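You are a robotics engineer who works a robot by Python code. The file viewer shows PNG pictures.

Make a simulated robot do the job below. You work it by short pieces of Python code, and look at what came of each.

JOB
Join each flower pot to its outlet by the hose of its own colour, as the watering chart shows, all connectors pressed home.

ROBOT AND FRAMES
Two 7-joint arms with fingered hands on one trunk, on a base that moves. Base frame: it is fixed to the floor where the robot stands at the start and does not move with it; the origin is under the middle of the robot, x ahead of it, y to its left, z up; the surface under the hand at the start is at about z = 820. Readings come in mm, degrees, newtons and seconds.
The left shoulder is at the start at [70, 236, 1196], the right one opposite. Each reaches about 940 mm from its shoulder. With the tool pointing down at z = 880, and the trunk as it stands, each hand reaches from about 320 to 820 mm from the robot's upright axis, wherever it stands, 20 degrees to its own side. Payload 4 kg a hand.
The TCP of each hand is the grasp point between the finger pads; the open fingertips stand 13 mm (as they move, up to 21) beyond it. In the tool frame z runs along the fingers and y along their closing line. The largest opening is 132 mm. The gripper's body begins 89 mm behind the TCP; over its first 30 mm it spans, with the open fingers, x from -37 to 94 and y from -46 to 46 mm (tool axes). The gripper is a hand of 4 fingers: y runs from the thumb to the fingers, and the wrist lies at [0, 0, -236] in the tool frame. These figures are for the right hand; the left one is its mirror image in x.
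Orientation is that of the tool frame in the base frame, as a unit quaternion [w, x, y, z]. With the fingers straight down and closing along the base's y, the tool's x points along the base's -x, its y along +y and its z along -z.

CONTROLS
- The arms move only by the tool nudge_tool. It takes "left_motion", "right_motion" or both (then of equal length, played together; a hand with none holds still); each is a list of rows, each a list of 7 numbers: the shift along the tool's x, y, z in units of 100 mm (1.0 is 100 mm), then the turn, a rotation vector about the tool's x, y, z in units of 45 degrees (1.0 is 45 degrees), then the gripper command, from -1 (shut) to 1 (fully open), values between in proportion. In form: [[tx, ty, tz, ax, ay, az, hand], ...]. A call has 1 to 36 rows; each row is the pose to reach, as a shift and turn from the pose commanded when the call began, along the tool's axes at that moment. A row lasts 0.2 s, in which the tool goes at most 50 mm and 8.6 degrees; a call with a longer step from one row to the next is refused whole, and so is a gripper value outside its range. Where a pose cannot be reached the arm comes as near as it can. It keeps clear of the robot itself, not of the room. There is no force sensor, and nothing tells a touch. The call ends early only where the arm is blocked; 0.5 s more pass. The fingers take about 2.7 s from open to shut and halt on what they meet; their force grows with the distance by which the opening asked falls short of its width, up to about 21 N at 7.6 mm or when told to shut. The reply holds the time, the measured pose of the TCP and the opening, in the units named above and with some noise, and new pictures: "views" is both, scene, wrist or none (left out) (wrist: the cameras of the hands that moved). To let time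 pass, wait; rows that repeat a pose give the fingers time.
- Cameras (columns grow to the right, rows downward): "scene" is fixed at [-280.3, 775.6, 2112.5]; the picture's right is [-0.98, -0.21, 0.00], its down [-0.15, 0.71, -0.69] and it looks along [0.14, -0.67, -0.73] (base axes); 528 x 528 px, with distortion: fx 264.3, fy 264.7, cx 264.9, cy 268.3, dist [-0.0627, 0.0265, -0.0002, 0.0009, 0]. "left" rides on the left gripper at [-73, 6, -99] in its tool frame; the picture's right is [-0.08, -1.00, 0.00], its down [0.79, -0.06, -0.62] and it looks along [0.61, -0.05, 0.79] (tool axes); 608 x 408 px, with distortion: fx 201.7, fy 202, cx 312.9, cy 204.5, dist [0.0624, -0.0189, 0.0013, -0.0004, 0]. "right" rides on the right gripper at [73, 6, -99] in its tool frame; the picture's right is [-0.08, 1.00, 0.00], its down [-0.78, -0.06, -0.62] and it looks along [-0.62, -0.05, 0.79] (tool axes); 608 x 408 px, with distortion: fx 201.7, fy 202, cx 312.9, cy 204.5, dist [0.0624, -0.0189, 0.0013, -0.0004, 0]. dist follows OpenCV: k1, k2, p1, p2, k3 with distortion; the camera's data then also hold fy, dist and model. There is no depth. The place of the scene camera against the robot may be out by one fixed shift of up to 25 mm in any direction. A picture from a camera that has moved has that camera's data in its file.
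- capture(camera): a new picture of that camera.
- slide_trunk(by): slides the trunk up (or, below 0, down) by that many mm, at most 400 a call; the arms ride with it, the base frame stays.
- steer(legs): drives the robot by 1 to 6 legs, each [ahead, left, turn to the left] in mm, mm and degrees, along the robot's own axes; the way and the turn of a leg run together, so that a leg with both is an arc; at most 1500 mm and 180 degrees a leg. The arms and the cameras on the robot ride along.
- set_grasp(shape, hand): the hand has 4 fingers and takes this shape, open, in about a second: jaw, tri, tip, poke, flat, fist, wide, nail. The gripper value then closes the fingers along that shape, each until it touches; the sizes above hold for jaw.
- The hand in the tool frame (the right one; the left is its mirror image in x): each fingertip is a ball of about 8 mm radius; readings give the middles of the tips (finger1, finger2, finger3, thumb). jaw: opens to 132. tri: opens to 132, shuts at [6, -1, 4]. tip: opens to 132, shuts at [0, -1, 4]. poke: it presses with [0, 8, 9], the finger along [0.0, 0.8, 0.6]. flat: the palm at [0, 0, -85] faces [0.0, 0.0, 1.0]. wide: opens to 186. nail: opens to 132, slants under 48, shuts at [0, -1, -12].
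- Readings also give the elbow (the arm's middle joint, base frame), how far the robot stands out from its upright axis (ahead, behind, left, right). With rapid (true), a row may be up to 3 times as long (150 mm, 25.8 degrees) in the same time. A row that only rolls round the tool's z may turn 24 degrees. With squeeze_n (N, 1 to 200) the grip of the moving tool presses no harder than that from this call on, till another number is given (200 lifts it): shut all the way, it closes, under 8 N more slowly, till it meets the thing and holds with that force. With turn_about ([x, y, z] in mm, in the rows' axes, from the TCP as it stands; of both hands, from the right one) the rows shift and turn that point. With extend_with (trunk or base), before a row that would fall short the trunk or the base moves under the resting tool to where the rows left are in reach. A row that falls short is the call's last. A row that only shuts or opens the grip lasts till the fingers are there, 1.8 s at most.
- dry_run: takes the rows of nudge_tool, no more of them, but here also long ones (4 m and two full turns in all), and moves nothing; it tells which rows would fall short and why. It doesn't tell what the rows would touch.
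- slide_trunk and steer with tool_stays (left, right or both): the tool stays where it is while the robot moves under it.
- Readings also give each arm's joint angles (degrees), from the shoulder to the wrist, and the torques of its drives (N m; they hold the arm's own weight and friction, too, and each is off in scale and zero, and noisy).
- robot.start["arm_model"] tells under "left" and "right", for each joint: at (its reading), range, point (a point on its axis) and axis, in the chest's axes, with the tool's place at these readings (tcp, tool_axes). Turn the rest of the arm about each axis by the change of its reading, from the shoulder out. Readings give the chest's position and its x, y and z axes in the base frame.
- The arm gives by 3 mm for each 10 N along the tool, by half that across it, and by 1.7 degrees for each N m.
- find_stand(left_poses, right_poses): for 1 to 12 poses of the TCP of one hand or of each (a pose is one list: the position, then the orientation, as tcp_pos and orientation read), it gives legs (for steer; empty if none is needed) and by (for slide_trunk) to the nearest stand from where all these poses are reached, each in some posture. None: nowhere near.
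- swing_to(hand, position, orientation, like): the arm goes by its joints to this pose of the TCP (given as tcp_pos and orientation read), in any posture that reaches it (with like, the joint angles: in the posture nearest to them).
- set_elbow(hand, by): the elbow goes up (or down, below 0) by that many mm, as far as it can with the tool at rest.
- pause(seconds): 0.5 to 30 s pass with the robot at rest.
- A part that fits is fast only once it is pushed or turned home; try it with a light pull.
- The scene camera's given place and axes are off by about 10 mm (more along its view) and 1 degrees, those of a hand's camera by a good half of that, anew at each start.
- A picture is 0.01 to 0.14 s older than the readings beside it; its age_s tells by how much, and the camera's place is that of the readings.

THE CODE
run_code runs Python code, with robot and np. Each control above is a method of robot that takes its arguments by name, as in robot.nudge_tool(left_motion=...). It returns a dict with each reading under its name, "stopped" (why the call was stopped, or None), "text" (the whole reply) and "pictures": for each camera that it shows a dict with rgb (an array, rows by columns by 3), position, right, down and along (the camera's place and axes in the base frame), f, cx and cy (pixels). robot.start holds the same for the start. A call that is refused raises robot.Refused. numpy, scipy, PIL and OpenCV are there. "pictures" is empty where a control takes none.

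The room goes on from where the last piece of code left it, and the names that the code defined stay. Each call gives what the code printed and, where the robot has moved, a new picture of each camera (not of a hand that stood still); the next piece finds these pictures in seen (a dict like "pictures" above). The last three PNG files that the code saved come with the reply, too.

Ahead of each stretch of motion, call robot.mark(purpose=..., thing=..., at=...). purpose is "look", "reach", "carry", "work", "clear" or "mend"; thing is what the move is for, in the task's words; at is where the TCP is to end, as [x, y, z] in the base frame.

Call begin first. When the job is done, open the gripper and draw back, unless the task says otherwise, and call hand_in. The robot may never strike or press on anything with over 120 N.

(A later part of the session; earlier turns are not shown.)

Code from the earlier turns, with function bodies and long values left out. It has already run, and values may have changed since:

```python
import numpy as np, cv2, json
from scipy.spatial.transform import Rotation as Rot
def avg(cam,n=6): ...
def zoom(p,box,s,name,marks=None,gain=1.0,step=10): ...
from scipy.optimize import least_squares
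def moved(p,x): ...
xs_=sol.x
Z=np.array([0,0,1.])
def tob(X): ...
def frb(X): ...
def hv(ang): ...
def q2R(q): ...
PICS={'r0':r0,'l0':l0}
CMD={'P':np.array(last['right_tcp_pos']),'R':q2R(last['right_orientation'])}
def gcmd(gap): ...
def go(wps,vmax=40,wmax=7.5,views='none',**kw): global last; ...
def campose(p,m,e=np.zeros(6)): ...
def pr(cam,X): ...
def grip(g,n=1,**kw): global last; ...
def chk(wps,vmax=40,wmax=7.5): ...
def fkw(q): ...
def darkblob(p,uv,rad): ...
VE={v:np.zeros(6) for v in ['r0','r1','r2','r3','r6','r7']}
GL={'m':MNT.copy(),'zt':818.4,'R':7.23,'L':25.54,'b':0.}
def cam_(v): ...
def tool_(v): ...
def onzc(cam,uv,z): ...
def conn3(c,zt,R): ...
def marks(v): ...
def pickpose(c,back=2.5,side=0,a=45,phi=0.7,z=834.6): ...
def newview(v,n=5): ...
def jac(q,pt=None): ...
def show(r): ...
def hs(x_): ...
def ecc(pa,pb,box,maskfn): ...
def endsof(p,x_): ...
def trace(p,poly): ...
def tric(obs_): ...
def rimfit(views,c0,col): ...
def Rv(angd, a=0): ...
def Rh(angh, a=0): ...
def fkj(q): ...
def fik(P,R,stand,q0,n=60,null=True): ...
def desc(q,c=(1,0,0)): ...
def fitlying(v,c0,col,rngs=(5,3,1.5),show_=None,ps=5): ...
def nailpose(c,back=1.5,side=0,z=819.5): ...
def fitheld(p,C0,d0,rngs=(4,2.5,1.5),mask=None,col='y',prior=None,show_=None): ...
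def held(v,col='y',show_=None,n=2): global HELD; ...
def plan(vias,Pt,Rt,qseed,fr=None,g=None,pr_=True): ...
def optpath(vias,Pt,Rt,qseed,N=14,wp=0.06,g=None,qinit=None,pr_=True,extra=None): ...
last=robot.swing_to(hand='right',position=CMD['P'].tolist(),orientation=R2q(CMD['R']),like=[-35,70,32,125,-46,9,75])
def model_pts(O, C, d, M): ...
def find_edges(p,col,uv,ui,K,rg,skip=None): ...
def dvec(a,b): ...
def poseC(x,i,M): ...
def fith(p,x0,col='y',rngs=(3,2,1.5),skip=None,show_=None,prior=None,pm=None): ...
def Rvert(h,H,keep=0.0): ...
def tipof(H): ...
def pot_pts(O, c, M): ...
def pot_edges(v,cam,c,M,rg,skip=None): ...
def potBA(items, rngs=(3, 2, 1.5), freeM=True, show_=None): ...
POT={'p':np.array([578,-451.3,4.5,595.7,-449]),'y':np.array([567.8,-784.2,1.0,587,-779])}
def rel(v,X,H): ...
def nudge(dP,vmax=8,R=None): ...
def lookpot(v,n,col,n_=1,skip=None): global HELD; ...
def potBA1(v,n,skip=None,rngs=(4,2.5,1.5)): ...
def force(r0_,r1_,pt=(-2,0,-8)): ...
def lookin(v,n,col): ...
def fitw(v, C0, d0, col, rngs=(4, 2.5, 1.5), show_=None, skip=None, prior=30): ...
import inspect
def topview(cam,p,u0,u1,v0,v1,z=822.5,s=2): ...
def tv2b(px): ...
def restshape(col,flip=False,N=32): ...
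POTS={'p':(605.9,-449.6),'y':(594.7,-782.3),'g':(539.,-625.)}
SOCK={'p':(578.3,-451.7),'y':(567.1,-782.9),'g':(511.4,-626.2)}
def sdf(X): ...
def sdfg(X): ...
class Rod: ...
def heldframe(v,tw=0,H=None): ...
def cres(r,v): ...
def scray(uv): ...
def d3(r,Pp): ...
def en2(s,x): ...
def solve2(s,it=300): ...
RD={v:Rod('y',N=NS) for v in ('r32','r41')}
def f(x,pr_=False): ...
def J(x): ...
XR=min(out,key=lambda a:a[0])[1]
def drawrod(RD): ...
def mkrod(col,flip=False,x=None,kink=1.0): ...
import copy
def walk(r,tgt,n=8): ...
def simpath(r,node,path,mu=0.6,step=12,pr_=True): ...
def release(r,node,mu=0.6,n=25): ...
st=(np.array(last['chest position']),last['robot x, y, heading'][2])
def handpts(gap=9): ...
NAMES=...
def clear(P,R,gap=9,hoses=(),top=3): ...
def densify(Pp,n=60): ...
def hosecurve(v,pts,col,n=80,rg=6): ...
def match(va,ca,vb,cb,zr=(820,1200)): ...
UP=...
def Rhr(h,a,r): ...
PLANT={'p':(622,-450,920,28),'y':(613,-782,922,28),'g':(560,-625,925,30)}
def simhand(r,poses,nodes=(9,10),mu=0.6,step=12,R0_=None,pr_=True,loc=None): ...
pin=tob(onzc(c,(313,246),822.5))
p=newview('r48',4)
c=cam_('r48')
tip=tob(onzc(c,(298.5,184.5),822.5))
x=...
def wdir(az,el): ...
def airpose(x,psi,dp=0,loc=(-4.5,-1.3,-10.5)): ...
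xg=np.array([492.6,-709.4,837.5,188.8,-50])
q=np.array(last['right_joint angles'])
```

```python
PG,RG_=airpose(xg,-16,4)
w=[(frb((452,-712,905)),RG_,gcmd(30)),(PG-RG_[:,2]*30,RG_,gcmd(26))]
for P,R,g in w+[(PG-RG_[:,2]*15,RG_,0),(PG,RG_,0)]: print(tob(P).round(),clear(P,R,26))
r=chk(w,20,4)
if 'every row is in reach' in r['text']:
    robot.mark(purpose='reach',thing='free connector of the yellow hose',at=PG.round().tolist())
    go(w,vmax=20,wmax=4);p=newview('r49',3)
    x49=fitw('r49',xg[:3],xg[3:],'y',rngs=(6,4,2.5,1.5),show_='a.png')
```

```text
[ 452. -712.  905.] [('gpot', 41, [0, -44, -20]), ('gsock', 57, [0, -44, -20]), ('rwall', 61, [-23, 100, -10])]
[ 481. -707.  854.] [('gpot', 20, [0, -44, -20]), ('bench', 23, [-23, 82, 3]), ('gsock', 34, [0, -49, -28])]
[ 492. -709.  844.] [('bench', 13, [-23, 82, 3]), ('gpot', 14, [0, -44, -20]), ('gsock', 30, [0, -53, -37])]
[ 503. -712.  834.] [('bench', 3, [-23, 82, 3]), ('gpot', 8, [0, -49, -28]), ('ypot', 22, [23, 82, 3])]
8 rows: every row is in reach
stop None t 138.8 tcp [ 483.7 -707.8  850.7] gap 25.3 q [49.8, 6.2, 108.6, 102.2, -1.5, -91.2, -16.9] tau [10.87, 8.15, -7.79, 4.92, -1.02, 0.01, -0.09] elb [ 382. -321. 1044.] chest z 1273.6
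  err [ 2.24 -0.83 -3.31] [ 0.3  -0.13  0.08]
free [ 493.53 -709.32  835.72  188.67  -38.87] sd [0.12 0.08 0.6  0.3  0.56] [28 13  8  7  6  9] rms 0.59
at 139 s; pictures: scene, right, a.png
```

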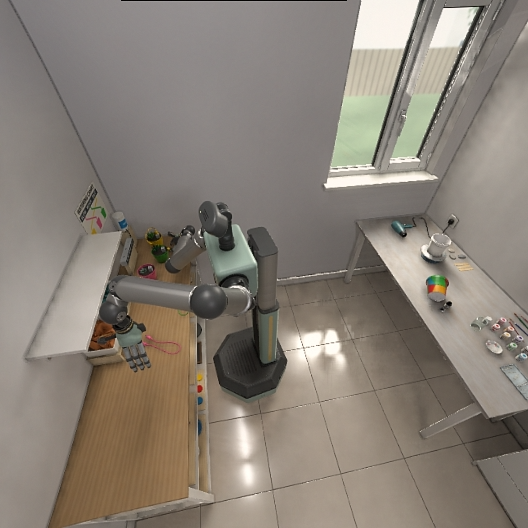

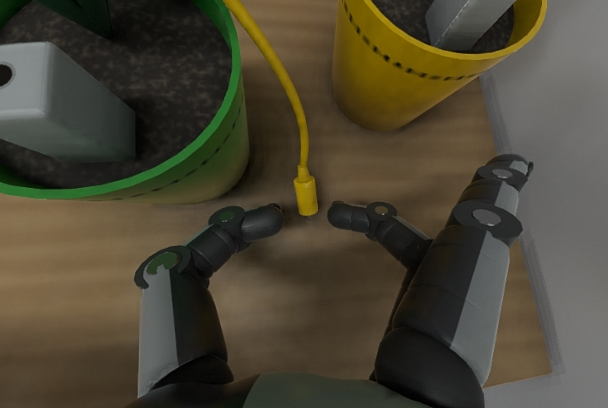

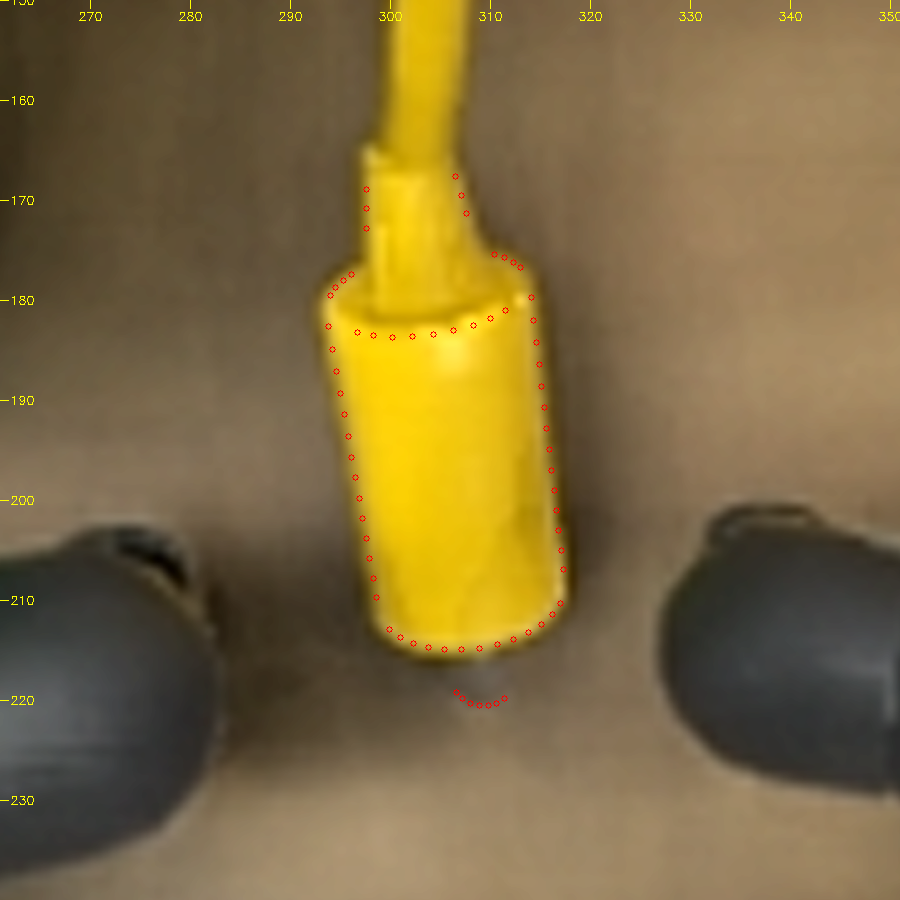

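```python
PG,RG_=airpose(x49,-15,-2);print(clear(PG,RG_,24))
P,R=tool_('r49');off=CMD['P']-P;print(tob(off))
go([(PG+off*0.6-RG_[:,2]*10,RG_,gcmd(25)),(PG+off*0.6,RG_,gcmd(24))],vmax=10,wmax=3)
p=newview('r50',2);P,R=tool_('r50');C=(frb(x49[:3])-P)@R;d=wdir(*x49[3:])@R;print(C,d)
H=fith(p,np.r_[C,np.degrees(np.arctan2(d[2],d[0]))%360,np.degrees(np.arcsin(d[1]))],'y',show_='a.png');print(last['right_fingertips'])
```

```text
[('bench', 2, [-23, 82, 3]), ('gpot', 7, [0, -48, -28]), ('ypot', 19, [23, 82, 3])]
[-2.01 -0.31  1.37]
stop None t 140.0 tcp [ 503.  -711.3  830.4] gap 24.8 q [43.0, 4.6, 100.2, 97.1, 1.2, -85.6, -10.8] tau [11.89, 9.59, -7.3, 5.71, -1.12, -0.01, -0.09] elb [ 361. -316. 1019.] chest z 1273.6
  err [ 0.36  0.63 -1.67] [ 0.18 -0.11  0.11]
[ -2.64  -0.41 -12.58] [-1.    0.01 -0.04]
held [ -3.45   0.15 -11.78 181.34   0.28] sd [0.36 0.06 0.37 0.46 0.22] tip [-25.65   0.26 -12.3 ] n [28 13  8  8  6  9] rms 0.96
[[23.2, 103.5, -13.1], [0.0, 20.1, -11.2], [-23.1, 103.7, -12.9], [0.0, -22.2, -12.2]]
at 140 s; pictures: scene, right, a.png
```

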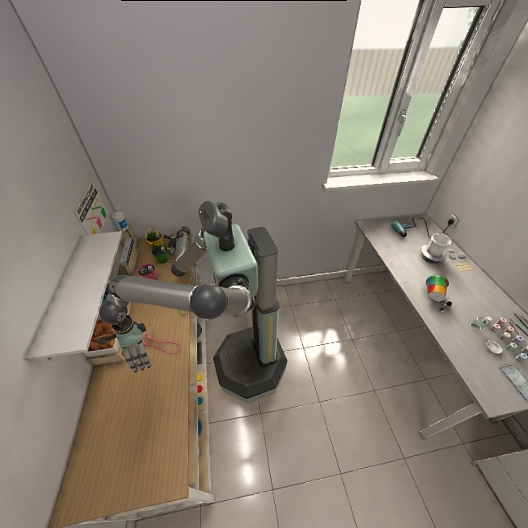

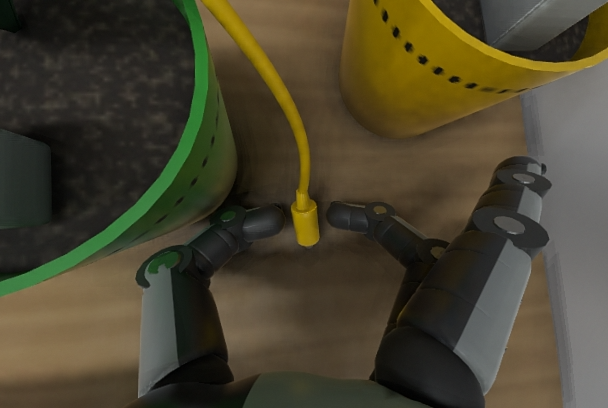

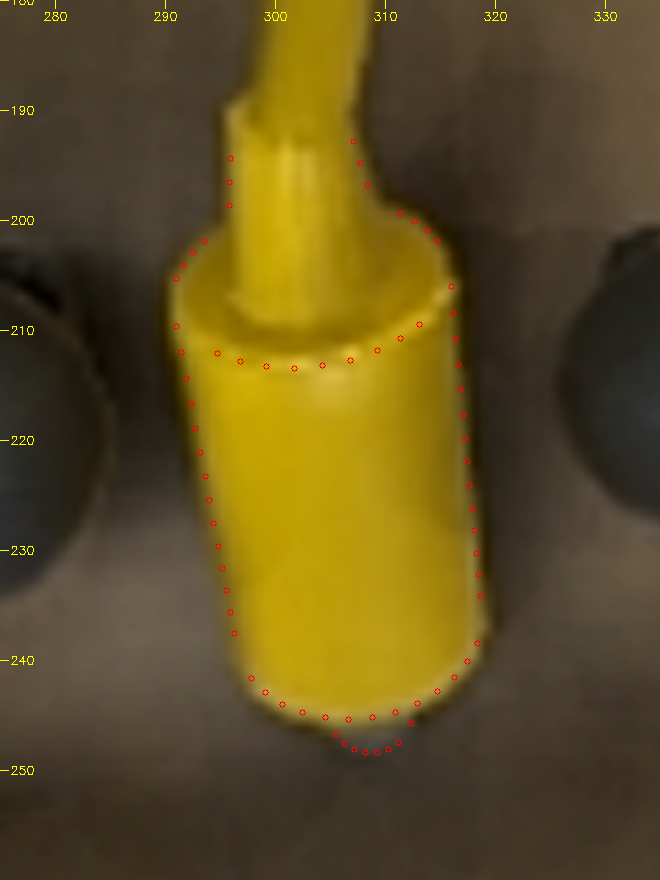

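```python
go([(CMD['P']-RG_[:,2]*2.2+RG_[:,0]*0.6+RG_[:,1]*0.8,RG_,gcmd(19))],vmax=4)
p=newview('r51',1);H=fith(p,H+[0,-.5,1.5,0,0],'y')
if -11.6<H[2]<-8:
    grip(-1);p=newview('r52',1);H=fith(p,H+[0,-1,0,0,0],'y',show_='a.png')
```

```text
stop None t 140.7 tcp [ 502.2 -710.2  831.9] gap 21.6 q [43.1, 4.5, 100.1, 97.4, 1.2, -85.9, -10.7] tau [10.97, 9.64, -7.28, 6.09, -1.0, 0.02, -0.04] elb [ 361. -316. 1019.] chest z 1273.6
  err [ 0.56  2.11 -2.33] [ 0.07 -0.09  0.07]
held [ -4.71  -0.21  -9.53 181.84   0.15] sd [0.36 0.06 0.37 0.44 0.23] tip [-26.91  -0.15 -10.25] n [28 13  8  5  6  9] rms 0.80
stop None t 142.0 tcp [ 502.  -710.3  831.8] gap 9.2 q [43.1, 4.5, 100.1, 97.4, 1.2, -85.9, -10.7] tau [12.0, 9.73, -7.13, 5.79, -1.02, 0.04, -0.12] elb [ 361. -316. 1019.] chest z 1273.6
[[22.2, 94.0, -5.0], [-0.1, 11.6, -12.5], [-23.5, 92.7, -5.3], [-0.5, -14.8, -13.0]]
held [ -4.45  -0.72  -9.92 182.92   0.78] sd [0.44 0.09 0.45 0.49 0.25] tip [-26.63  -0.42 -11.05] n [14 13  8  7  6  9] rms 1.02
at 142 s; pictures: scene, right, a.png
```

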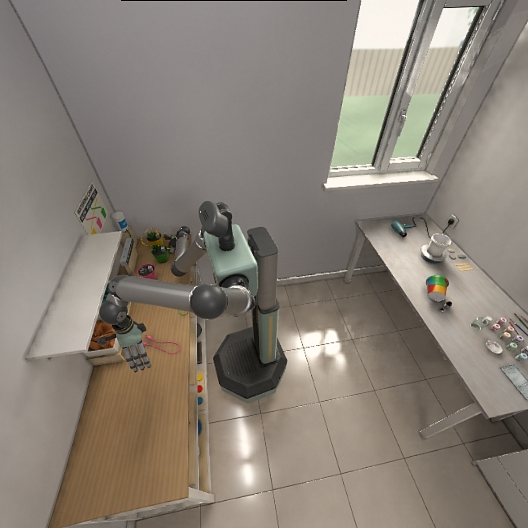

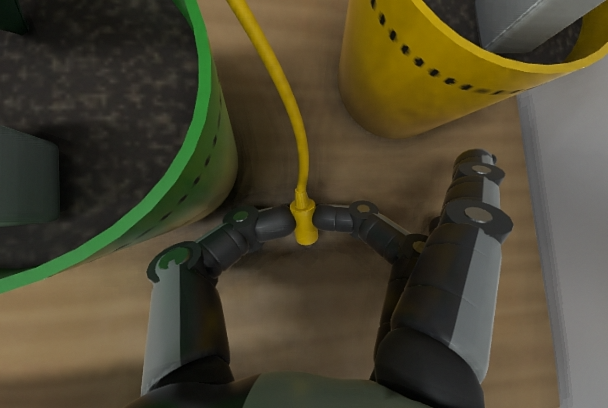

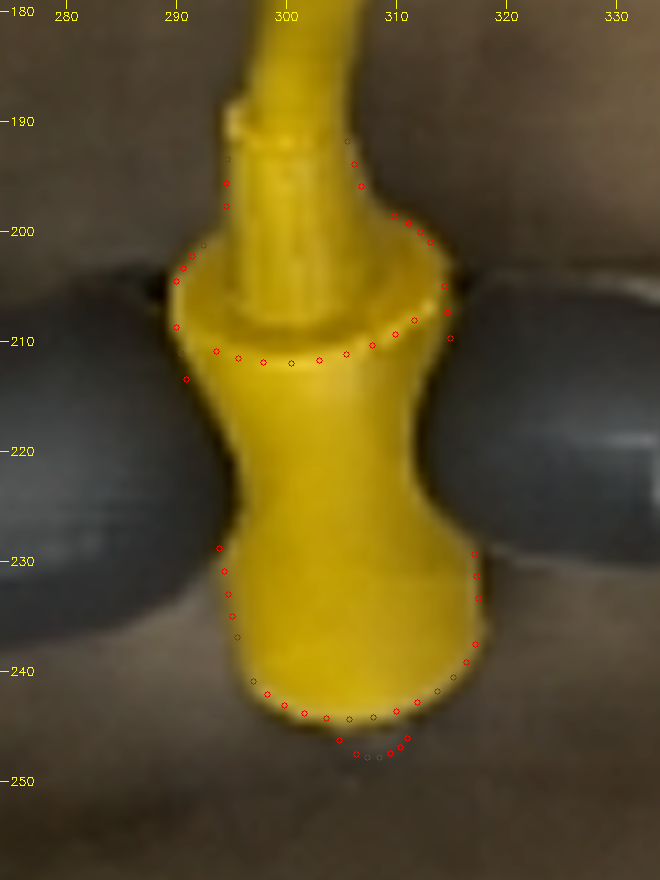

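```python
HELD=H.copy()
TUBE=[]
for a,b,c_ in [((206,150),(293,113),(251,70)),((222,144),(299,105),(263,62)),((216,112),(297,72),(259,35)),((233,100),(294,44),(272,10))]:
    X,e=tric([('r42',a),('r43',b),('r46',c_)]);TUBE.append(tob(X));print(tob(X).round(),e)
TUBE=densify(TUBE,20)
# holes from all views
HO={'fast':[('r43',(259,137)),('r44',(255.3,196)),('r46',(215.3,71)),('r47',(97.7,21))],'med':[('r43',(211.5,192.5)),('r46',(167,93)),('r47',(25,51.5)),('r42',(69,177.5))],'slow':[('r46',(115,116.5))]}
for n,l in HO.items():
    print(n,[tob(onzc(cam_(v),darkblob(PICS[v],uv,7 if v in('r44','r42','r47') else 5),959)).round(1)[:2].tolist() for v,uv in l])
PF=frb((741.5,-691,959));q=np.array([14,27,52,64,-41,0,96.])
for h in (-35,-28,-20,-12,-5):
    R=Rvert(h,HELD+[0,0,2,0,0]);P=PF-Z*9.3-R@tipof(HELD+[0,0,2,0,0]);qq,e,mg,_=fik(P,R,st,q);print(h,clear(P,R,9,[TUBE,UP[:12]],top=5));print('   ',desc(qq),round(e,1),round(mg))
```

```text
[ 732. -740.  947.] [3.7, 5.1, 2.7]
[ 738. -762.  943.] [2.3, 1.6, 2.1]
[ 738. -769.  980.] [2.0, 0.3, 2.2]
[ 765. -804.  982.] [2.1, 0.7, 2.6]
fast [[740.5, -691.5], [742.3, -691.5], [742.9, -689.3], [741.0, -616.4]]
med [[740.5, -616.6], [742.8, -614.3], [740.8, -541.8], [740.5, -617.0]]
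slow [[742.7, -539.3]]
-35 [('gplant', -17, [-20, 26, -190]), ('bar', 2, [0, -47, -65]), ('gpot', 15, [0, 0, -236]), ('hose0', 24, [-23, 82, 3]), ('gsock', 31, [0, 0, -236])]
    [16. 11. 41. 77.  2. -3. 88.] tcp [ 746. -695.  976.] z az -35 el 3 pin az -21 el -87 elbow [ 251. -363.  957.] j5 [ 489. -515.  956.] j6 [ 552. -559.  965.] 0.0 34
-28 [('gplant', -26, [-20, 26, -190]), ('bar', 3, [0, -52, -45]), ('gsock', 9, [0, 0, -236]), ('gpot', 13, [0, 0, -275]), ('hose0', 14, [-23, 82, 3])]
    [ 16.  12.  48.  77. -11.  -4.  88.] tcp [ 746. -694.  976.] z az -28 el 3 pin az -14 el -87 elbow [ 249. -370.  958.] j5 [ 469. -546.  956.] j6 [ 538. -583.  965.] 0.0 35
-20 [('gplant', -25, [-20, 0, -190]), ('gsock', -4, [0, 0, -236]), ('bar', 3, [0, -52, -45]), ('hose0', 4, [-23, 82, 3]), ('gpot', 13, [0, 0, -275])]
    [ 17.  14.  54.  73. -25.  -4.  87.] tcp [ 747. -693.  976.] z az -20 el 3 pin az -5 el -87 elbow [ 253. -386.  963.] j5 [ 452. -585.  955.] j6 [ 525. -612.  965.] 0.0 37
-12 [('gplant', -25, [-20, -26, -190]), ('gsock', -4, [0, 0, -236]), ('hose0', -3, [-23, 82, 3]), ('bar', 5, [0, -47, -37]), ('gpot', 13, [0, 0, -275])]
    [ 17.  19.  57.  68. -37.  -2.  89.] tcp [ 747. -692.  976.] z az -12 el 3 pin az 3 el -87 elbow [ 254. -416.  973.] j5 [ 440. -627.  958.] j6 [ 516. -643.  965.] 0.0 42
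-5 [('gplant', -16, [-20, -26, -190]), ('hose0', 0, [23, 82, 3]), ('bar', 6, [0, -47, -37]), ('gsock', 9, [0, 0, -236]), ('tankstand', 10, [-23, 82, 3])]
    [ 16.  26.  55.  61. -44.   2.  92.] tcp [ 747. -691.  976.] z az -5 el 3 pin az 10 el -87 elbow [ 249. -452.  988.] j5 [ 434. -664.  964.] j6 [ 512. -671.  965.] 0.0 40
at 142 s; pictures: none, as the robot has not moved
```

```python
zoom(PICS['r48'],(80,45,200,135),8,'a.png',gain=2.2);zoom(PICS['r47'],(115,145,235,235),8,'b.png',gain=2.2)
l=robot.capture(camera='scene')['pictures']['scene'];zoom(avg('scene',6),(90,270,170,380),9,'c.png',gain=1.3)
```

```text
at 143 s; pictures: a.png, b.png, c.png
```

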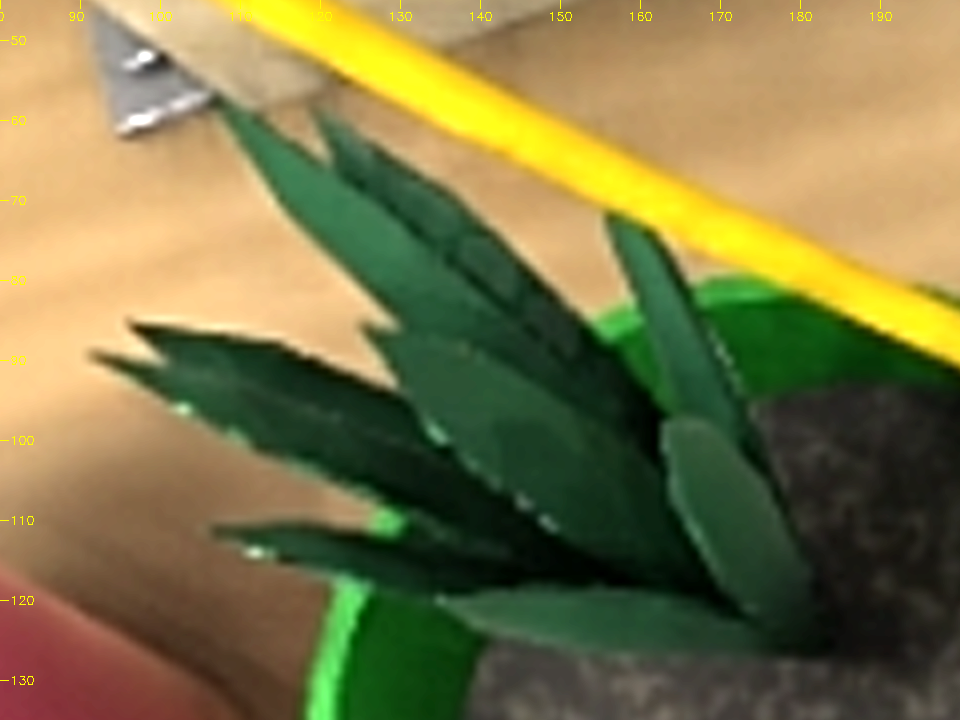

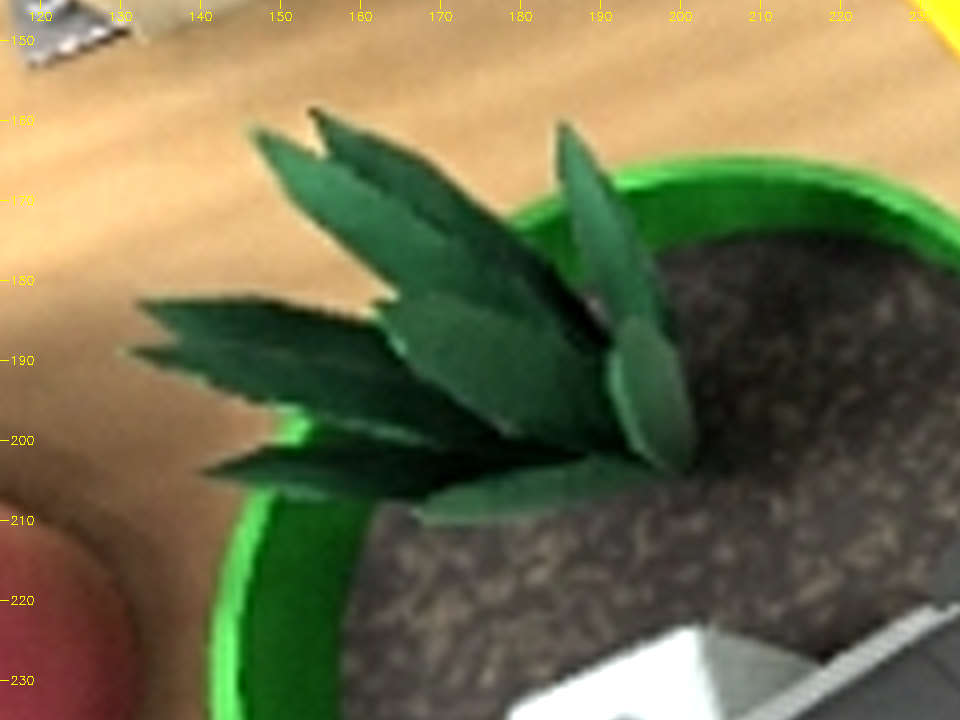

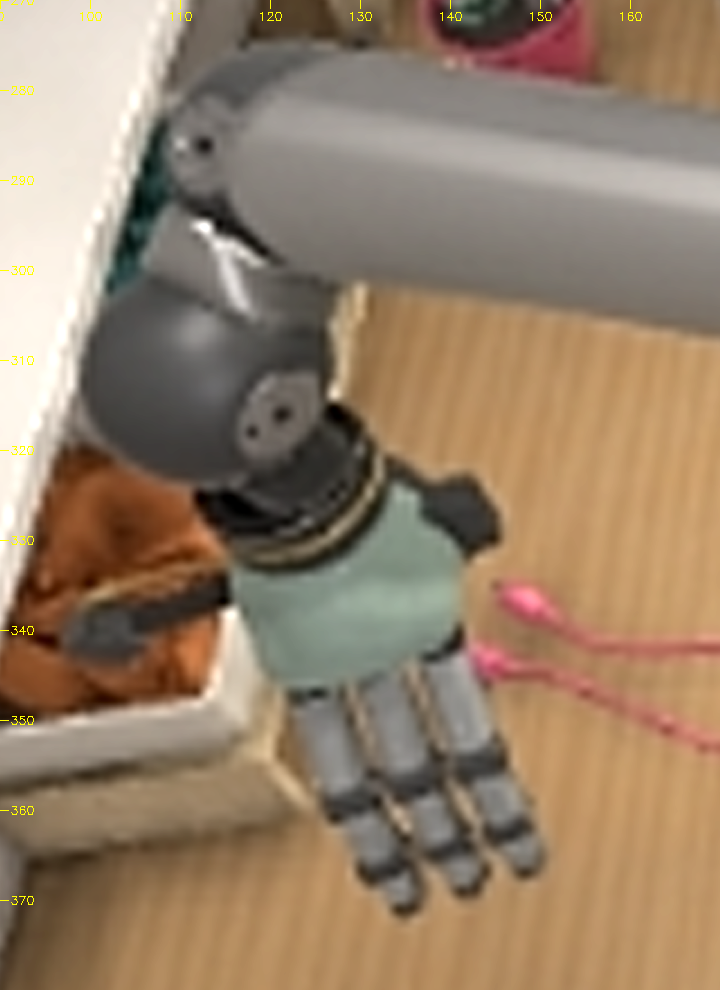

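```python
LEAF=[]
for a,b in [((106.5,56.5),(146,160.5)),((119,58.5),(153.5,158.5)),((91,89),(130.5,189)),((96,85),(132,182.5)),((106.5,111),(140,204)),((125,85.5),(161.5,182.5)),((155.5,71),(185,160)),((134,120),(165.5,209.5)),((163,98),(194,184.5))]:
    X,e=tric([('r48',a),('r47',b)]);LEAF.append(tob(X));print(tob(X).round(),e)
LEAF=np.array(LEAF);GP=np.vstack([np.linspace([556,-625,895],l,8) for l in LEAF])
sc=moved(avg('scene',1),xs_);Pl=np.array(last['left_tcp_pos']);Rl=q2R(last['left_orientation'])
for z in (-100,-170,-236,-313): X=Pl+Rl@[0,0,z];D=(X-sc['position'])@np.array(sc['along']);print(z,'mm/px',D/264)
def handpts(gap=9,shut=None):
    o=(gap-9)/2;S=[];shut=gap<12 if shut is None else shut
    def chain(pts,rs,n=4):
        for (a,ra),(b,rb) in zip(zip(pts,rs),list(zip(pts,rs))[1:]):
            for t in np.linspace(0,1,n): S.append([*(np.array(a)*(1-t)+np.array(b)*t),ra*(1-t)+rb*t])
    chain([(0,-14-o,-13),(0,-36-o,-20),(0,-52-o*.6,-45),(0,-36,-105)],[8,10,13,14])
    chain([(0,11+o,-12),(0,33+o,-18),(0,48+o*.6,-42),(0,30,-100)],[8,9,11,12])
    for x in (23,-23):
        chain([(x,103,-12),(x,30,-100)],[8,12],10)
        if shut: chain([(x,78,4),(x,30,-100)],[8,12],10)
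    for z in (-105,-125,-145):
        for x in (-20,20):
            for y in (-24,0,24): S.append([x,y,z,20])
    S+=[[-42,0,-140,18],[60,6,-105,18],[76,6,-105,18],[0,0,-170,33],[0,0,-195,33],[0,0,-236,40]]
    return np.array(S,float)
def clear(P,R,gap=9,hoses=(),top=3,q=None):
    S=handpts(gap);X=tob(P+S[:,:3]@R.T)
    if q is not None:
        Jp=tob(fkw(q)[2]);ex=np.vstack([np.linspace(Jp[5],Jp[4],3),np.linspace(Jp[4],Jp[3],6)]);X=np.vstack([X,ex]);S=np.vstack([S,[[0,0,-999,r] for r in (40,38,45,45,42,45,48,52,58)]])
    D=list(sdf(X))+[np.linalg.norm(X-c[:3],axis=1)-c[3] for c in list(PLANT.values())[:2]]+[np.linalg.norm(X[:,None]-GP[None],axis=2).min(1)-3]+[np.hypot(X[:,0]-795,X[:,1]+832)-38]
    D[0]=np.hypot(np.maximum(D[0],0),np.maximum(344-X[:,0],0))+np.minimum(D[0],0)
    q=np.abs(X-[729,-89,1216.5])-[109,356,11.5];D.append(np.linalg.norm(np.maximum(q,0),axis=1)+np.minimum(q.max(1),0))
    nm=list(NAMES)
    for i,h in enumerate(hoses): D.append(np.linalg.norm(X[:,None]-h[None],axis=2).min(1)-3);nm.append('hose%d'%i)
    D=np.array(D)-S[:,3];m=D.min(1);return [(nm[i],int(round(m[i])),S[D[i].argmin(),:3].round().astype(int).tolist()) for i in np.argsort(m)[:top]]
HS=HELD+[0,0,2.5,0,0];q=np.array([14,27,52,64,-41,0,96.])
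for h in (-52,-46,-40,-34,-22):
  for ex in (0,4):
    R=Rvert(h,HS+[0,0,0,-ex,0]);P=PF-Z*9.3-R@tipof(HS);qq,e,mg,_=fik(P,R,st,q);print(h,ex,clear(P,R,9,[TUBE,UP[:12]],top=4,q=qq))
  print('   ',desc(qq),round(e,1),round(mg))
```

```text
[ 576. -624.  952.] [0.1, 0.1]
[ 591. -619.  935.] [0.1, 0.1]
[ 555. -611.  955.] [0.0, 0.0]
[ 573. -600.  939.] [0.1, 0.1]
[ 550. -604.  940.] [0.0, 0.0]
[ 551. -632.  954.] [0.1, 0.1]
[ 589. -635.  920.] [2.0, 2.0]
[ 535. -624.  944.] [0.0, 0.0]
[ 547. -647.  940.] [1.4, 1.4]
-100 mm/px 3.328039735172113
-170 mm/px 3.1350064771342376
-236 mm/px 2.95300369098424
-313 mm/px 2.7406671071425763
-52 0 [('psock', -3, [0, 0, -999]), ('bar', 0, [0, -41, -85]), ('pplant', 5, [0, 0, -999]), ('ppot', 12, [0, 0, -999])]
-52 4 [('bar', 2, [-20, -24, -105]), ('psock', 8, [0, 0, -999]), ('pplant', 14, [0, 0, -999]), ('ppot', 25, [0, 0, -999])]
    [23. 11. 29. 72. 31. -6. 85.] tcp [ 745. -698.  976.] z az -52 el -1 pin az 99 el -89 elbow [ 288. -349.  972.] j5 [ 552. -449.  974.] j6 [ 599. -511.  981.] 0.0 34
-46 0 [('bar', 2, [0, -41, -85]), ('psock', 10, [0, 0, -999]), ('ppot', 12, [0, 0, -999]), ('gplant', 19, [-20, 24, -145])]
-46 4 [('bar', 6, [0, -47, -65]), ('psock', 17, [0, 0, -999]), ('gplant', 23, [-20, 24, -145]), ('ppot', 23, [0, 0, -999])]
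    [19. 11. 32. 76. 23. -8. 87.] tcp [ 746. -697.  976.] z az -46 el -1 pin az 105 el -89 elbow [ 269. -358.  964.] j5 [ 528. -470.  971.] j6 [ 581. -527.  981.] 0.0 34
-40 0 [('bar', 2, [0, -47, -65]), ('gplant', 11, [-20, 24, -145]), ('gpot', 24, [0, 0, -236]), ('ppot', 26, [0, 0, -999])]
-40 4 [('bar', 6, [0, -47, -65]), ('gplant', 16, [-20, 24, -145]), ('hose0', 25, [-23, 78, 4]), ('yplant', 32, [-23, 103, -12])]
    [17. 12. 36. 78. 13. -9. 88.] tcp [ 746. -696.  976.] z az -40 el -1 pin az 110 el -89 elbow [ 257. -363.  959.] j5 [ 506. -494.  970.] j6 [ 565. -544.  981.] 0.0 35
-34 0 [('gplant', -3, [0, 0, -195]), ('bar', 2, [0, -47, -65]), ('hose0', 20, [-23, 78, 4]), ('gpot', 20, [0, 0, -236])]
-34 4 [('bar', 6, [0, -52, -45]), ('gplant', 9, [0, 0, -195]), ('hose0', 20, [-23, 78, 4]), ('gpot', 29, [-42, 0, -140])]
    [ 16.  12.  41.  79.   1. -10.  88.] tcp [ 747. -696.  976.] z az -34 el -1 pin az 116 el -89 elbow [ 250. -367.  957.] j5 [ 487. -520.  969.] j6 [ 551. -563.  981.] 0.0 35
-22 0 [('gplant', -19, [0, 0, -195]), ('gsock', 2, [0, 0, -236]), ('bar', 3, [0, -52, -45]), ('hose0', 4, [-23, 78, 4])]
-22 4 [('gplant', -7, [0, 0, -236]), ('hose0', 4, [-23, 78, 4]), ('bar', 6, [0, -52, -45]), ('gsock', 18, [0, 0, -236])]
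    [ 17.  13.  53.  77. -22. -10.  88.] tcp [ 748. -694.  976.] z az -22 el -1 pin az 127 el -89 elbow [ 253. -381.  962.] j5 [ 457. -576.  968.] j6 [ 529. -605.  981.] 0.0 36
at 143 s; pictures: none, as the robot has not moved
```

```python
RF=Rvert(-41,HS+[0,0,0,-3,0]);PFh=PF+Z*24-RF@tipof(HS)
w=[(frb((490,-708,865)),CMD['R'],-1),(frb((478,-700,925)),Rh(-17,42),-1),(frb((500,-680,1000)),Rh(-26,28),-1),(frb((570,-650,1045)),Rh(-36,14),-1),(frb((660,-650,1040)),Rh(-41,5),-1),(PFh+Z*8-RF[:,2]*20,RF,-1),(PFh,RF,-1)]
f(XR);r=copy.deepcopy(RD['r41']);walk(r,(520,-725),4);walk(r,(479,-711),4);print(r.end())
q=np.array(last['right_joint angles']);prev=(np.array(last['right_tcp_pos']),CMD['R']);loc=[HELD[:3]-dvec(*HELD[3:])*22,HELD[:3]+dvec(*HELD[3:])*19.7]
for P,R,g in w:
    simhand(r,[prev,(P,R)],nodes=(16,20),loc=loc,pr_=False,step=20);prev=(P,R);q,e,mg,_=fik(P,R,st,q);hs=densify(np.vstack([[567,-783,937],r.X[:15]]))
    print(desc(q),round(mg));print('   ',clear(P,R,9,[hs],q=q),'top',r.X[r.X[:,2].argmax()].round())
chk(w,24,5)
```

```text
[ 496.53 -712.83  831.18  174.1   -27.99]
[ 40.   4.  91. 102.  26. -91. -26.] tcp [ 488. -707.  865.] z az -14 el -47 pin az -171 el -41 elbow [ 349. -316. 1010.] j5 [ 360. -596. 1046.] j6 [ 332. -669. 1038.] 24
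    [('gpot', 15, [0, -41, -28]), ('ypot', 26, [23, 78, 4]), ('gsock', 27, [0, -47, -37])] top [ 621. -702. 1011.]
[ 39.   3.  86. 112.  36. -97. -12.] tcp [ 476. -699.  925.] z az -17 el -42 pin az 163 el -48 elbow [ 346. -310. 1008.] j5 [ 348. -580. 1090.] j6 [ 309. -647. 1084.] 18
    [('gpot', 26, [0, -36, -20]), ('gsock', 29, [0, -36, -20]), ('hose0', 52, [0, -21, -15])] top [ 637. -698. 1037.]
[ 58.  -3.  91. 124.  46. -90. -29.] tcp [ 498. -679. 1000.] z az -26 el -28 pin az 154 el -62 elbow [ 413. -263. 1087.] j5 [ 357. -533. 1145.] j6 [ 311. -587. 1112.] 20
    [('hose0', 53, [0, -14, -13]), ('gplant', 63, [0, -36, -20]), ('gsock', 75, [0, -36, -20])] top [ 668. -733. 1075.]
[133.  30. 141. 125.  11. -74. -90.] tcp [ 569. -649. 1045.] z az -36 el -14 pin az 144 el -76 elbow [ 379. -445. 1455.] j5 [ 381. -513. 1181.] j6 [ 383. -514. 1103.] 6
    [('hose0', 55, [0, 11, -12]), ('gplant', 84, [0, -29, -18]), ('gsock', 104, [-23, 51, -54])] top [ 688. -782. 1096.]
[ 140.   61.  147.  112.   22.  -78. -140.] tcp [ 550. -730.  998.] z az -49 el -9 pin az -170 el -73 elbow [ 291. -585. 1374.] j5 [ 360. -579. 1100.] j6 [ 397. -554. 1036.] 0
    [('hose0', 50, [0, 11, -12]), ('gplant', 53, [-20, 24, -105]), ('yplant', 83, [-23, 78, 4])] top [ 668. -821. 1113.]
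[ 130.   61.  147.   98.   17.  -74. -135.] tcp [ 541. -820.  988.] z az -51 el -5 pin az -152 el -64 elbow [ 307. -582. 1351.] j5 [ 364. -641. 1081.] j6 [ 393. -636. 1009.] 0
    [('gplant', 35, [-20, 24, -145]), ('hose0', 38, [23, 78, 4]), ('bar', 46, [-23, 78, 4])] top [ 654. -829. 1121.]
[ 128.   60.  147.   94.   10.  -71. -128.] tcp [ 543. -845.  994.] z az -52 el -4 pin az -150 el -62 elbow [ 314. -577. 1352.] j5 [ 375. -654. 1087.] j6 [ 398. -660. 1012.] 0
    [('bar', 30, [-20, -24, -105]), ('gplant', 37, [-20, 24, -145]), ('hose0', 37, [23, 73, -8])] top [ 655. -831. 1119.]
21 rows: every row is in reach
at 143 s; pictures: scene
```

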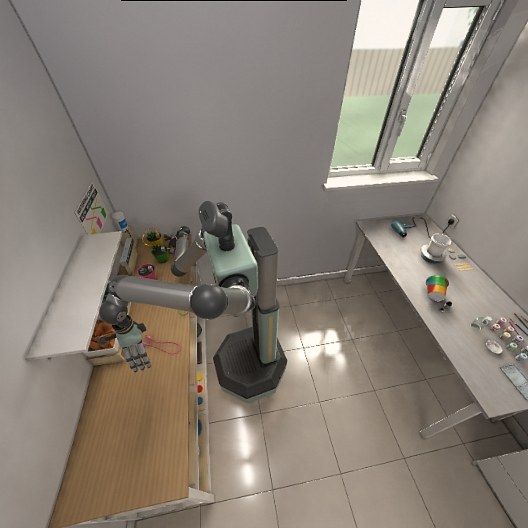

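```python
vias=[(488,-706,872),(480,-700,925),(505,-685,985),(560,-665,1030),(630,-660,1040),(700,-670,1025)]
w,Q=optpath(vias,PFh,RF,[17,12,36,78,13,-9,88],N=14,wp=0.15)
for (P,R,g),q in zip(w,Q): print(clear(P,R,9,q=q))
r=chk(w,26,5);print(r['text'][:1500])
```

```text
[ 41.   1.  96. 103.   2. -85.  -4.] tcp [ 494. -709.  852.] z az -19 el -47 pin az -176 el -40 elbow [ 349. -297. 1010.] j5 [ 350. -579. 1018.] j6 [ 342. -657. 1025.] y [-0.1 -1.   0.2]
[ 39.  -2.  93. 108.   3. -83.   2.] tcp [ 487. -706.  871.] z az -25 el -47 pin az -179 el -40 elbow [ 338. -281. 1002.] j5 [ 347. -561. 1031.] j6 [ 341. -638. 1044.] y [-0.2 -1.   0.2]
[ 36.  -4.  88. 113.   3. -82.   9.] tcp [ 483. -703.  897.] z az -30 el -46 pin az 177 el -41 elbow [ 326. -268.  993.] j5 [ 344. -544. 1047.] j6 [ 340. -620. 1066.] y [-0.3 -0.9  0.2]
[ 33.  -6.  84. 118.   4. -81.  16.] tcp [ 480. -700.  924.] z az -35 el -43 pin az 174 el -43 elbow [ 311. -258.  984.] j5 [ 341. -527. 1061.] j6 [ 339. -602. 1086.] y [-0.3 -0.9  0.3]
[ 31.  -8.  78. 121.   5. -78.  23.] tcp [ 491. -693.  954.] z az -38 el -40 pin az 173 el -46 elbow [ 297. -250.  977.] j5 [ 345. -510. 1075.] j6 [ 347. -582. 1105.] y [-0.4 -0.9  0.3]
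[ 28.  -9.  73. 124.   6. -75.  30.] tcp [ 505. -685.  983.] z az -39 el -36 pin az 171 el -50 elbow [ 284. -246.  970.] j5 [ 350. -494. 1087.] j6 [ 357. -564. 1122.] y [-0.5 -0.9  0.3]
[ 25.  -9.  67. 125.   7. -71.  37.] tcp [ 531. -675. 1006.] z az -40 el -31 pin az 170 el -55 elbow [ 271. -244.  964.] j5 [ 363. -478. 1092.] j6 [ 376. -546. 1129.] y [-0.5 -0.8  0.2]
[ 22.  -8.  60. 124.   8. -65.  44.] tcp [ 560. -666. 1028.] z az -40 el -26 pin az 170 el -60 elbow [ 261. -249.  958.] j5 [ 378. -466. 1094.] j6 [ 397. -531. 1133.] y [-0.5 -0.8  0.2]
[ 20.  -7.  55. 120.   9. -58.  51.] tcp [ 594. -662. 1034.] z az -40 el -22 pin az 168 el -65 elbow [ 251. -259.  953.] j5 [ 398. -460. 1084.] j6 [ 425. -523. 1123.] y [-0.6 -0.8  0.2]
[ 18.  -4.  50. 115.  10. -50.  58.] tcp [ 630. -661. 1038.] z az -40 el -18 pin az 167 el -70 elbow [ 246. -275.  949.] j5 [ 421. -458. 1073.] j6 [ 456. -517. 1110.] y [-0.6 -0.8  0.1]
[ 17.  -0.  45. 108.  12. -41.  66.] tcp [ 664. -665. 1031.] z az -40 el -14 pin az 165 el -75 elbow [ 243. -297.  947.] j5 [ 446. -461. 1054.] j6 [ 489. -517. 1087.] y [-0.6 -0.8  0.1]
[ 16.   4.  41.  99.  13. -32.  73.] tcp [ 699. -670. 1023.] z az -40 el -9 pin az 162 el -80 elbow [ 244. -321.  948.] j5 [ 471. -466. 1033.] j6 [ 521. -520. 1062.] y [-0.6 -0.8  0.1]
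[ 16.   9.  37.  91.  15. -22.  81.] tcp [ 724. -684. 1015.] z az -41 el -5 pin az 157 el -85 elbow [ 248. -348.  953.] j5 [ 491. -478. 1012.] j6 [ 546. -530. 1035.] y [-0.7 -0.8  0. ]
[ 17.  14.  32.  81.  16. -13.  89.] tcp [ 747. -697. 1008.] z az -41 el -0 pin az 65 el -89 elbow [ 256. -375.  962.] j5 [ 511. -492.  991.] j6 [ 568. -542. 1008.] err 0.0
[('gpot', 9, [0, -52, -45]), ('gsock', 21, [0, -52, -45]), ('bench', 23, [-23, 78, 4])]
[('gpot', 7, [0, -52, -45]), ('gsock', 20, [0, -47, -37]), ('ypot', 40, [23, 78, 4])]
[('gpot', 3, [0, -41, -28]), ('gsock', 18, [0, -47, -37]), ('ypot', 51, [23, 78, 4])]
[('gpot', 16, [0, -36, -20]), ('gsock', 19, [0, -41, -28]), ('gplant', 49, [0, -52, -45])]
[('gsock', 28, [0, -36, -20]), ('gplant', 38, [0, -41, -28]), ('gpot', 43, [0, -36, -20])]
[('gplant', 41, [0, -36, -20]), ('gsock', 53, [0, -36, -20]), ('gpot', 72, [0, -36, -20])]
[('gplant', 44, [0, -36, -20]), ('gsock', 75, [0, -36, -20]), ('gpot', 94, [0, -36, -20])]
[('gplant', 64, [0, -41, -28]), ('bench', 103, [0, 0, -999]), ('gsock', 104, [0, -36, -20])]
[('gplant', 73, [0, -36, -20]), ('yplant', 101, [-23, 78, 4]), ('bench', 104, [0, 0, -999])]
[('gplant', 75, [-20, 0, -105]), ('yplant', 89, [-23, 78, 4]), ('bench', 104, [0, 0, -999])]
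[('gplant', 57, [-42, 0, -140]), ('yplant', 73, [-23, 78, 4]), ('bar', 79, [0, -36, -20])]
[('gplant', 46, [-42, 0, -140]), ('bar', 57, [0, -36, -20]), ('yplant', 61, [-23, 103, -12])]
[('gplant', 40, [-20, 24, -145]), ('bar', 46, [0, -52, -45]), ('yplant', 50, [-23, 103, -12])]
18 rows: every row is in reach
every row is in reach
right fingertips at the last pose, as now bent (base frame): [[940.0, -420.0, 1030.0], [948.0, -348.0, 1008.0], [942.0, -417.0, 984.0], [954.0, -323.0, 1008.0]]
at 143 s; pictures: scene
```

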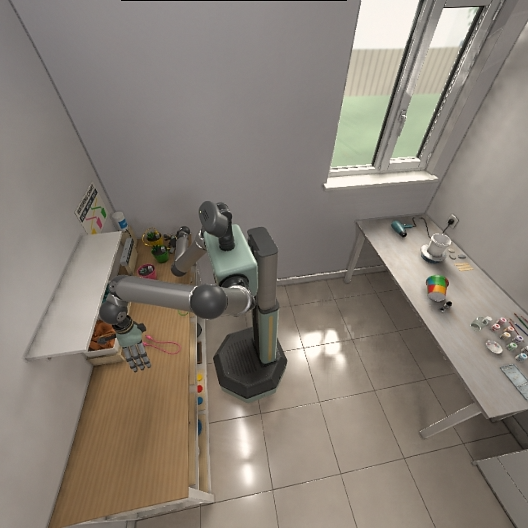

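```python
vias=[(481,-714,868),(468,-714,922),(495,-698,985),(555,-668,1030),(630,-660,1042),(700,-670,1027)]
w,Q=optpath(vias,PFh,RF,[17,12,36,78,13,-9,88],N=14,wp=0.15,pr_=False)
cl=[clear(P,R,9,q=q)[0] for (P,R,g),q in zip(w,Q)];print(cl)
r=chk(w,26,5)
if 'every row is in reach' in r['text'] and min(c[1] for c in cl)>=9:
    robot.mark(purpose='carry',thing='yellow connector to the outlet FAST',at=PFh.round().tolist())
    go(w,vmax=26,wmax=5);p=newview('r53',2);HELD=fith(p,HS,'y',show_='a.png');zoom(p,(220,150,400,320),6,'b.png',gain=1.3,marks=pr(cam_('r53'),PF))
```

```text
[('gpot', 14, [0, -52, -45]), ('gpot', 15, [0, -52, -45]), ('gpot', 14, [0, -52, -45]), ('gpot', 23, [0, -36, -20]), ('gsock', 35, [0, -41, -28]), ('gplant', 49, [0, -41, -28]), ('gplant', 46, [0, -36, -20]), ('gplant', 64, [0, -36, -20]), ('gplant', 73, [0, -36, -20]), ('gplant', 77, [-20, 0, -105]), ('gplant', 58, [-42, 0, -140]), ('gplant', 47, [-42, 0, -140]), ('gplant', 40, [-20, 24, -145])]
18 rows: every row is in reach
stop None t 147.0 tcp [ 746.6 -696.1 1007.7] gap 8.6 q [49.4, -6.9, 85.6, 81.7, -21.0, -14.9, 42.4] tau [17.81, 6.08, -8.69, 5.34, -1.73, 0.58, -0.15] elb [ 380. -240. 1046.] chest z 1272.7
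  err [-0.9   1.12 -1.91] [ 0.39 -0.19  0.12]
held [ -5.93  -1.12  -7.53 183.04  -0.34] sd [0.59 0.14 0.63 0.67 0.38] tip [-28.11  -1.25  -8.71] n [11  4  8  0  5  9] rms 0.94
at 147 s; pictures: scene, right, a.png, b.png
```

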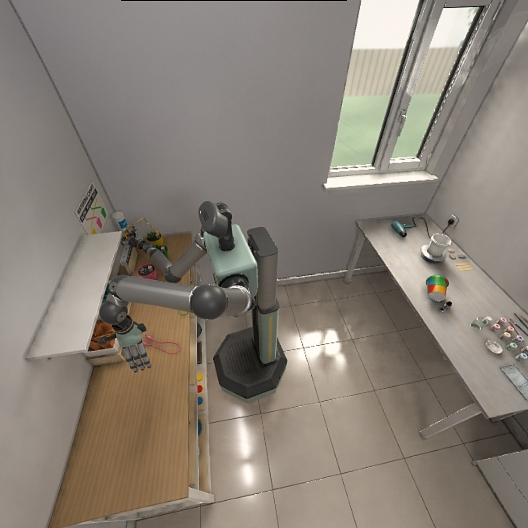

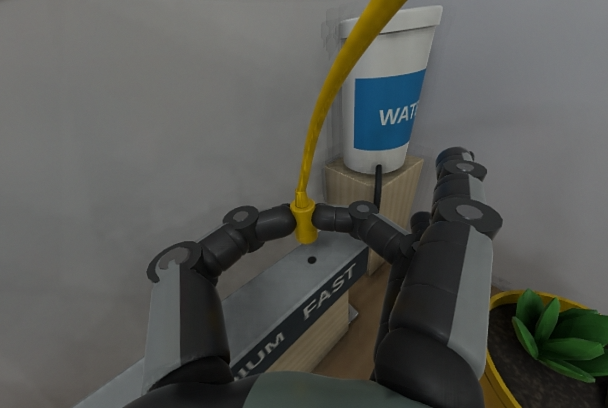

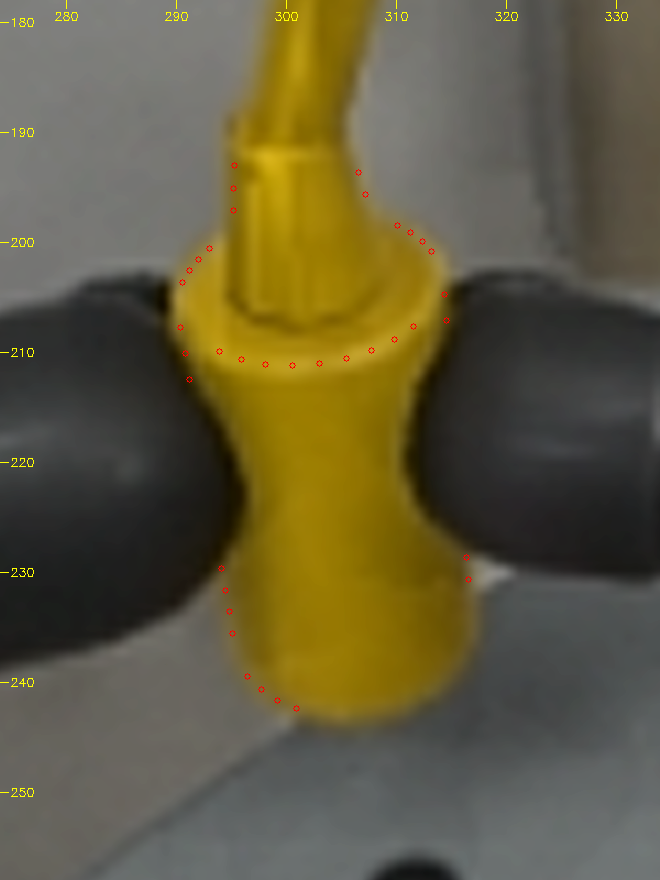

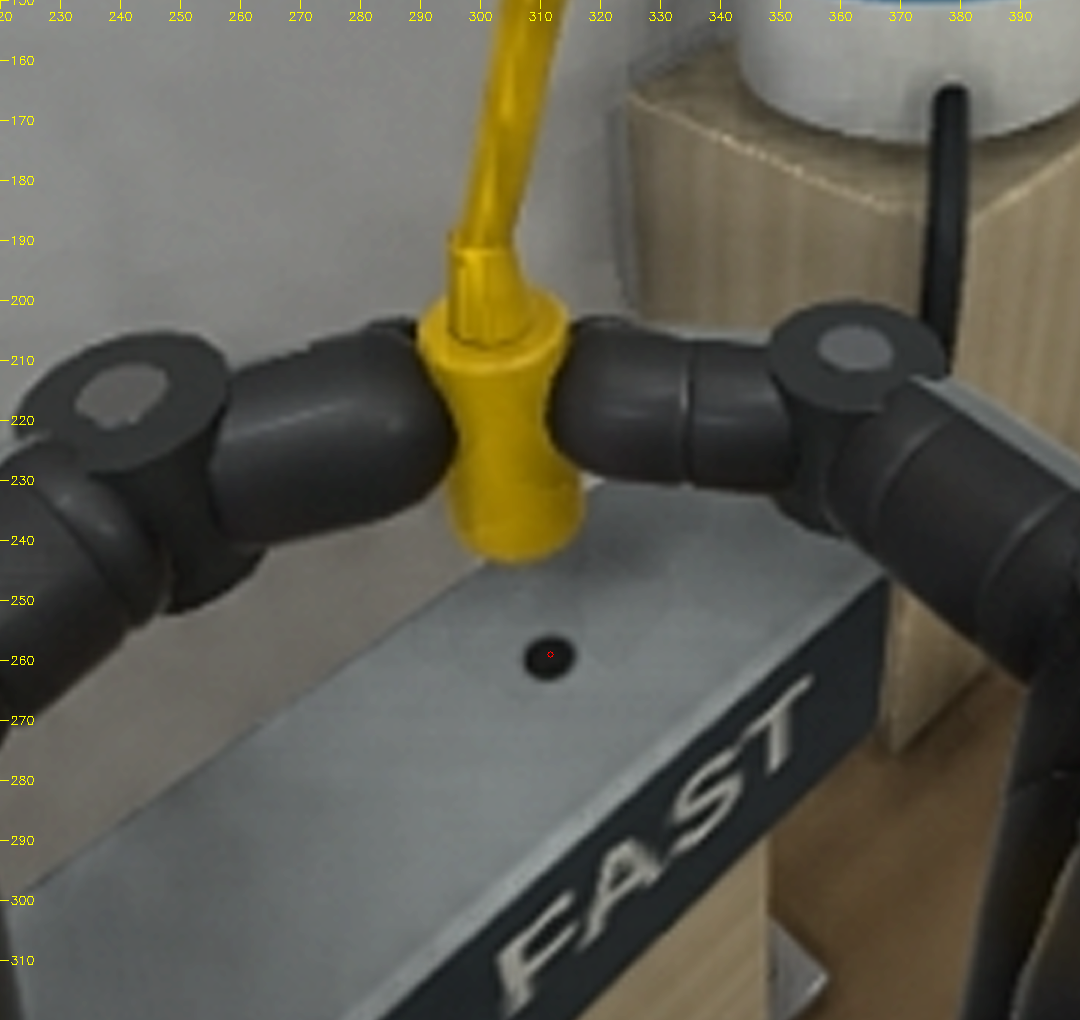

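```python
src=inspect.getsource(find_edges).replace("<75)","<DARK)");exec(src);DARK=52
p=newview('r53',4)
HELD=fith(p,HELD,'y',rngs=(2,1.5),show_='a.png')
HO={'fast':[('r43',(259,137)),('r44',(255.3,196)),('r46',(215.3,71)),('r42',(154,149.5)),('r53',(311.5,259.5))],'med':[('r43',(211.5,192.5)),('r46',(167,93)),('r47',(97.7,21)),('r42',(69,177.5))],'slow':[('r46',(115,116.5)),('r47',(25,51.5))]}
HOB=[(n,v,darkblob(PICS[v],uv,7 if v in('r44','r42','r47','r53') else 5)) for n,l in HO.items() for v,uv in l]
def barBA():
    global BARP
    vs=sorted({o[1] for o in HOB});x0=np.r_[741.5,-691,741.5,-616,742,-541,959,np.zeros(6*len(vs))]
    def f(x):
        Pt={'fast':frb([x[0],x[1],x[6]]),'med':frb([x[2],x[3],x[6]]),'slow':frb([x[4],x[5],x[6]])};E={v:x[7+6*i:13+6*i] for i,v in enumerate(vs)}
        return np.concatenate([(pr(campose(PICS[v],GL['m'],E[v]),Pt[n])[0]-uv)/(0.2+0.5*(np.linalg.norm(uv-[313,204])/250)**2) for n,v,uv in HOB]+[E[v]/[.6,.6,.6,.15,.15,.15] for v in vs])
    s=least_squares(f,x0,loss='soft_l1');x=s.x;sd=np.sqrt(np.diag(np.linalg.inv(s.jac.T@s.jac)));print(x[:7],sd[:7],'rms',np.std(s.fun).round(2))
    for i,v in enumerate(vs): VE[v]=x[7+6*i:13+6*i]
    BARP={'fast':frb([x[0],x[1],x[6]]),'med':frb([x[2],x[3],x[6]]),'slow':frb([x[4],x[5],x[6]])};print({v:VE[v].round(1).tolist() for v in vs[-2:]})
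barBA();print(rel('r53',BARP['fast'],HELD))
```

```text
held [ -6.16  -1.21  -7.35 183.07   0.16] sd [0.47 0.09 0.47 0.49 0.23] tip [-28.34  -1.15  -8.54] n [13 13  8  2  6  9] rms 0.94
[ 740.99 -690.62  741.04 -616.17  740.98 -541.42  959.4 ] [0.91 0.51 1.04 0.49 1.57 0.93 0.94] rms 0.58
{'r47': [-0.0, 0.1, 0.1, 0.0, -0.0, 0.0], 'r53': [0.0, -0.2, 0.1, -0.0, -0.0, 0.0]}
[  1.31  -2.08 -19.21]
at 147 s; pictures: a.png
```

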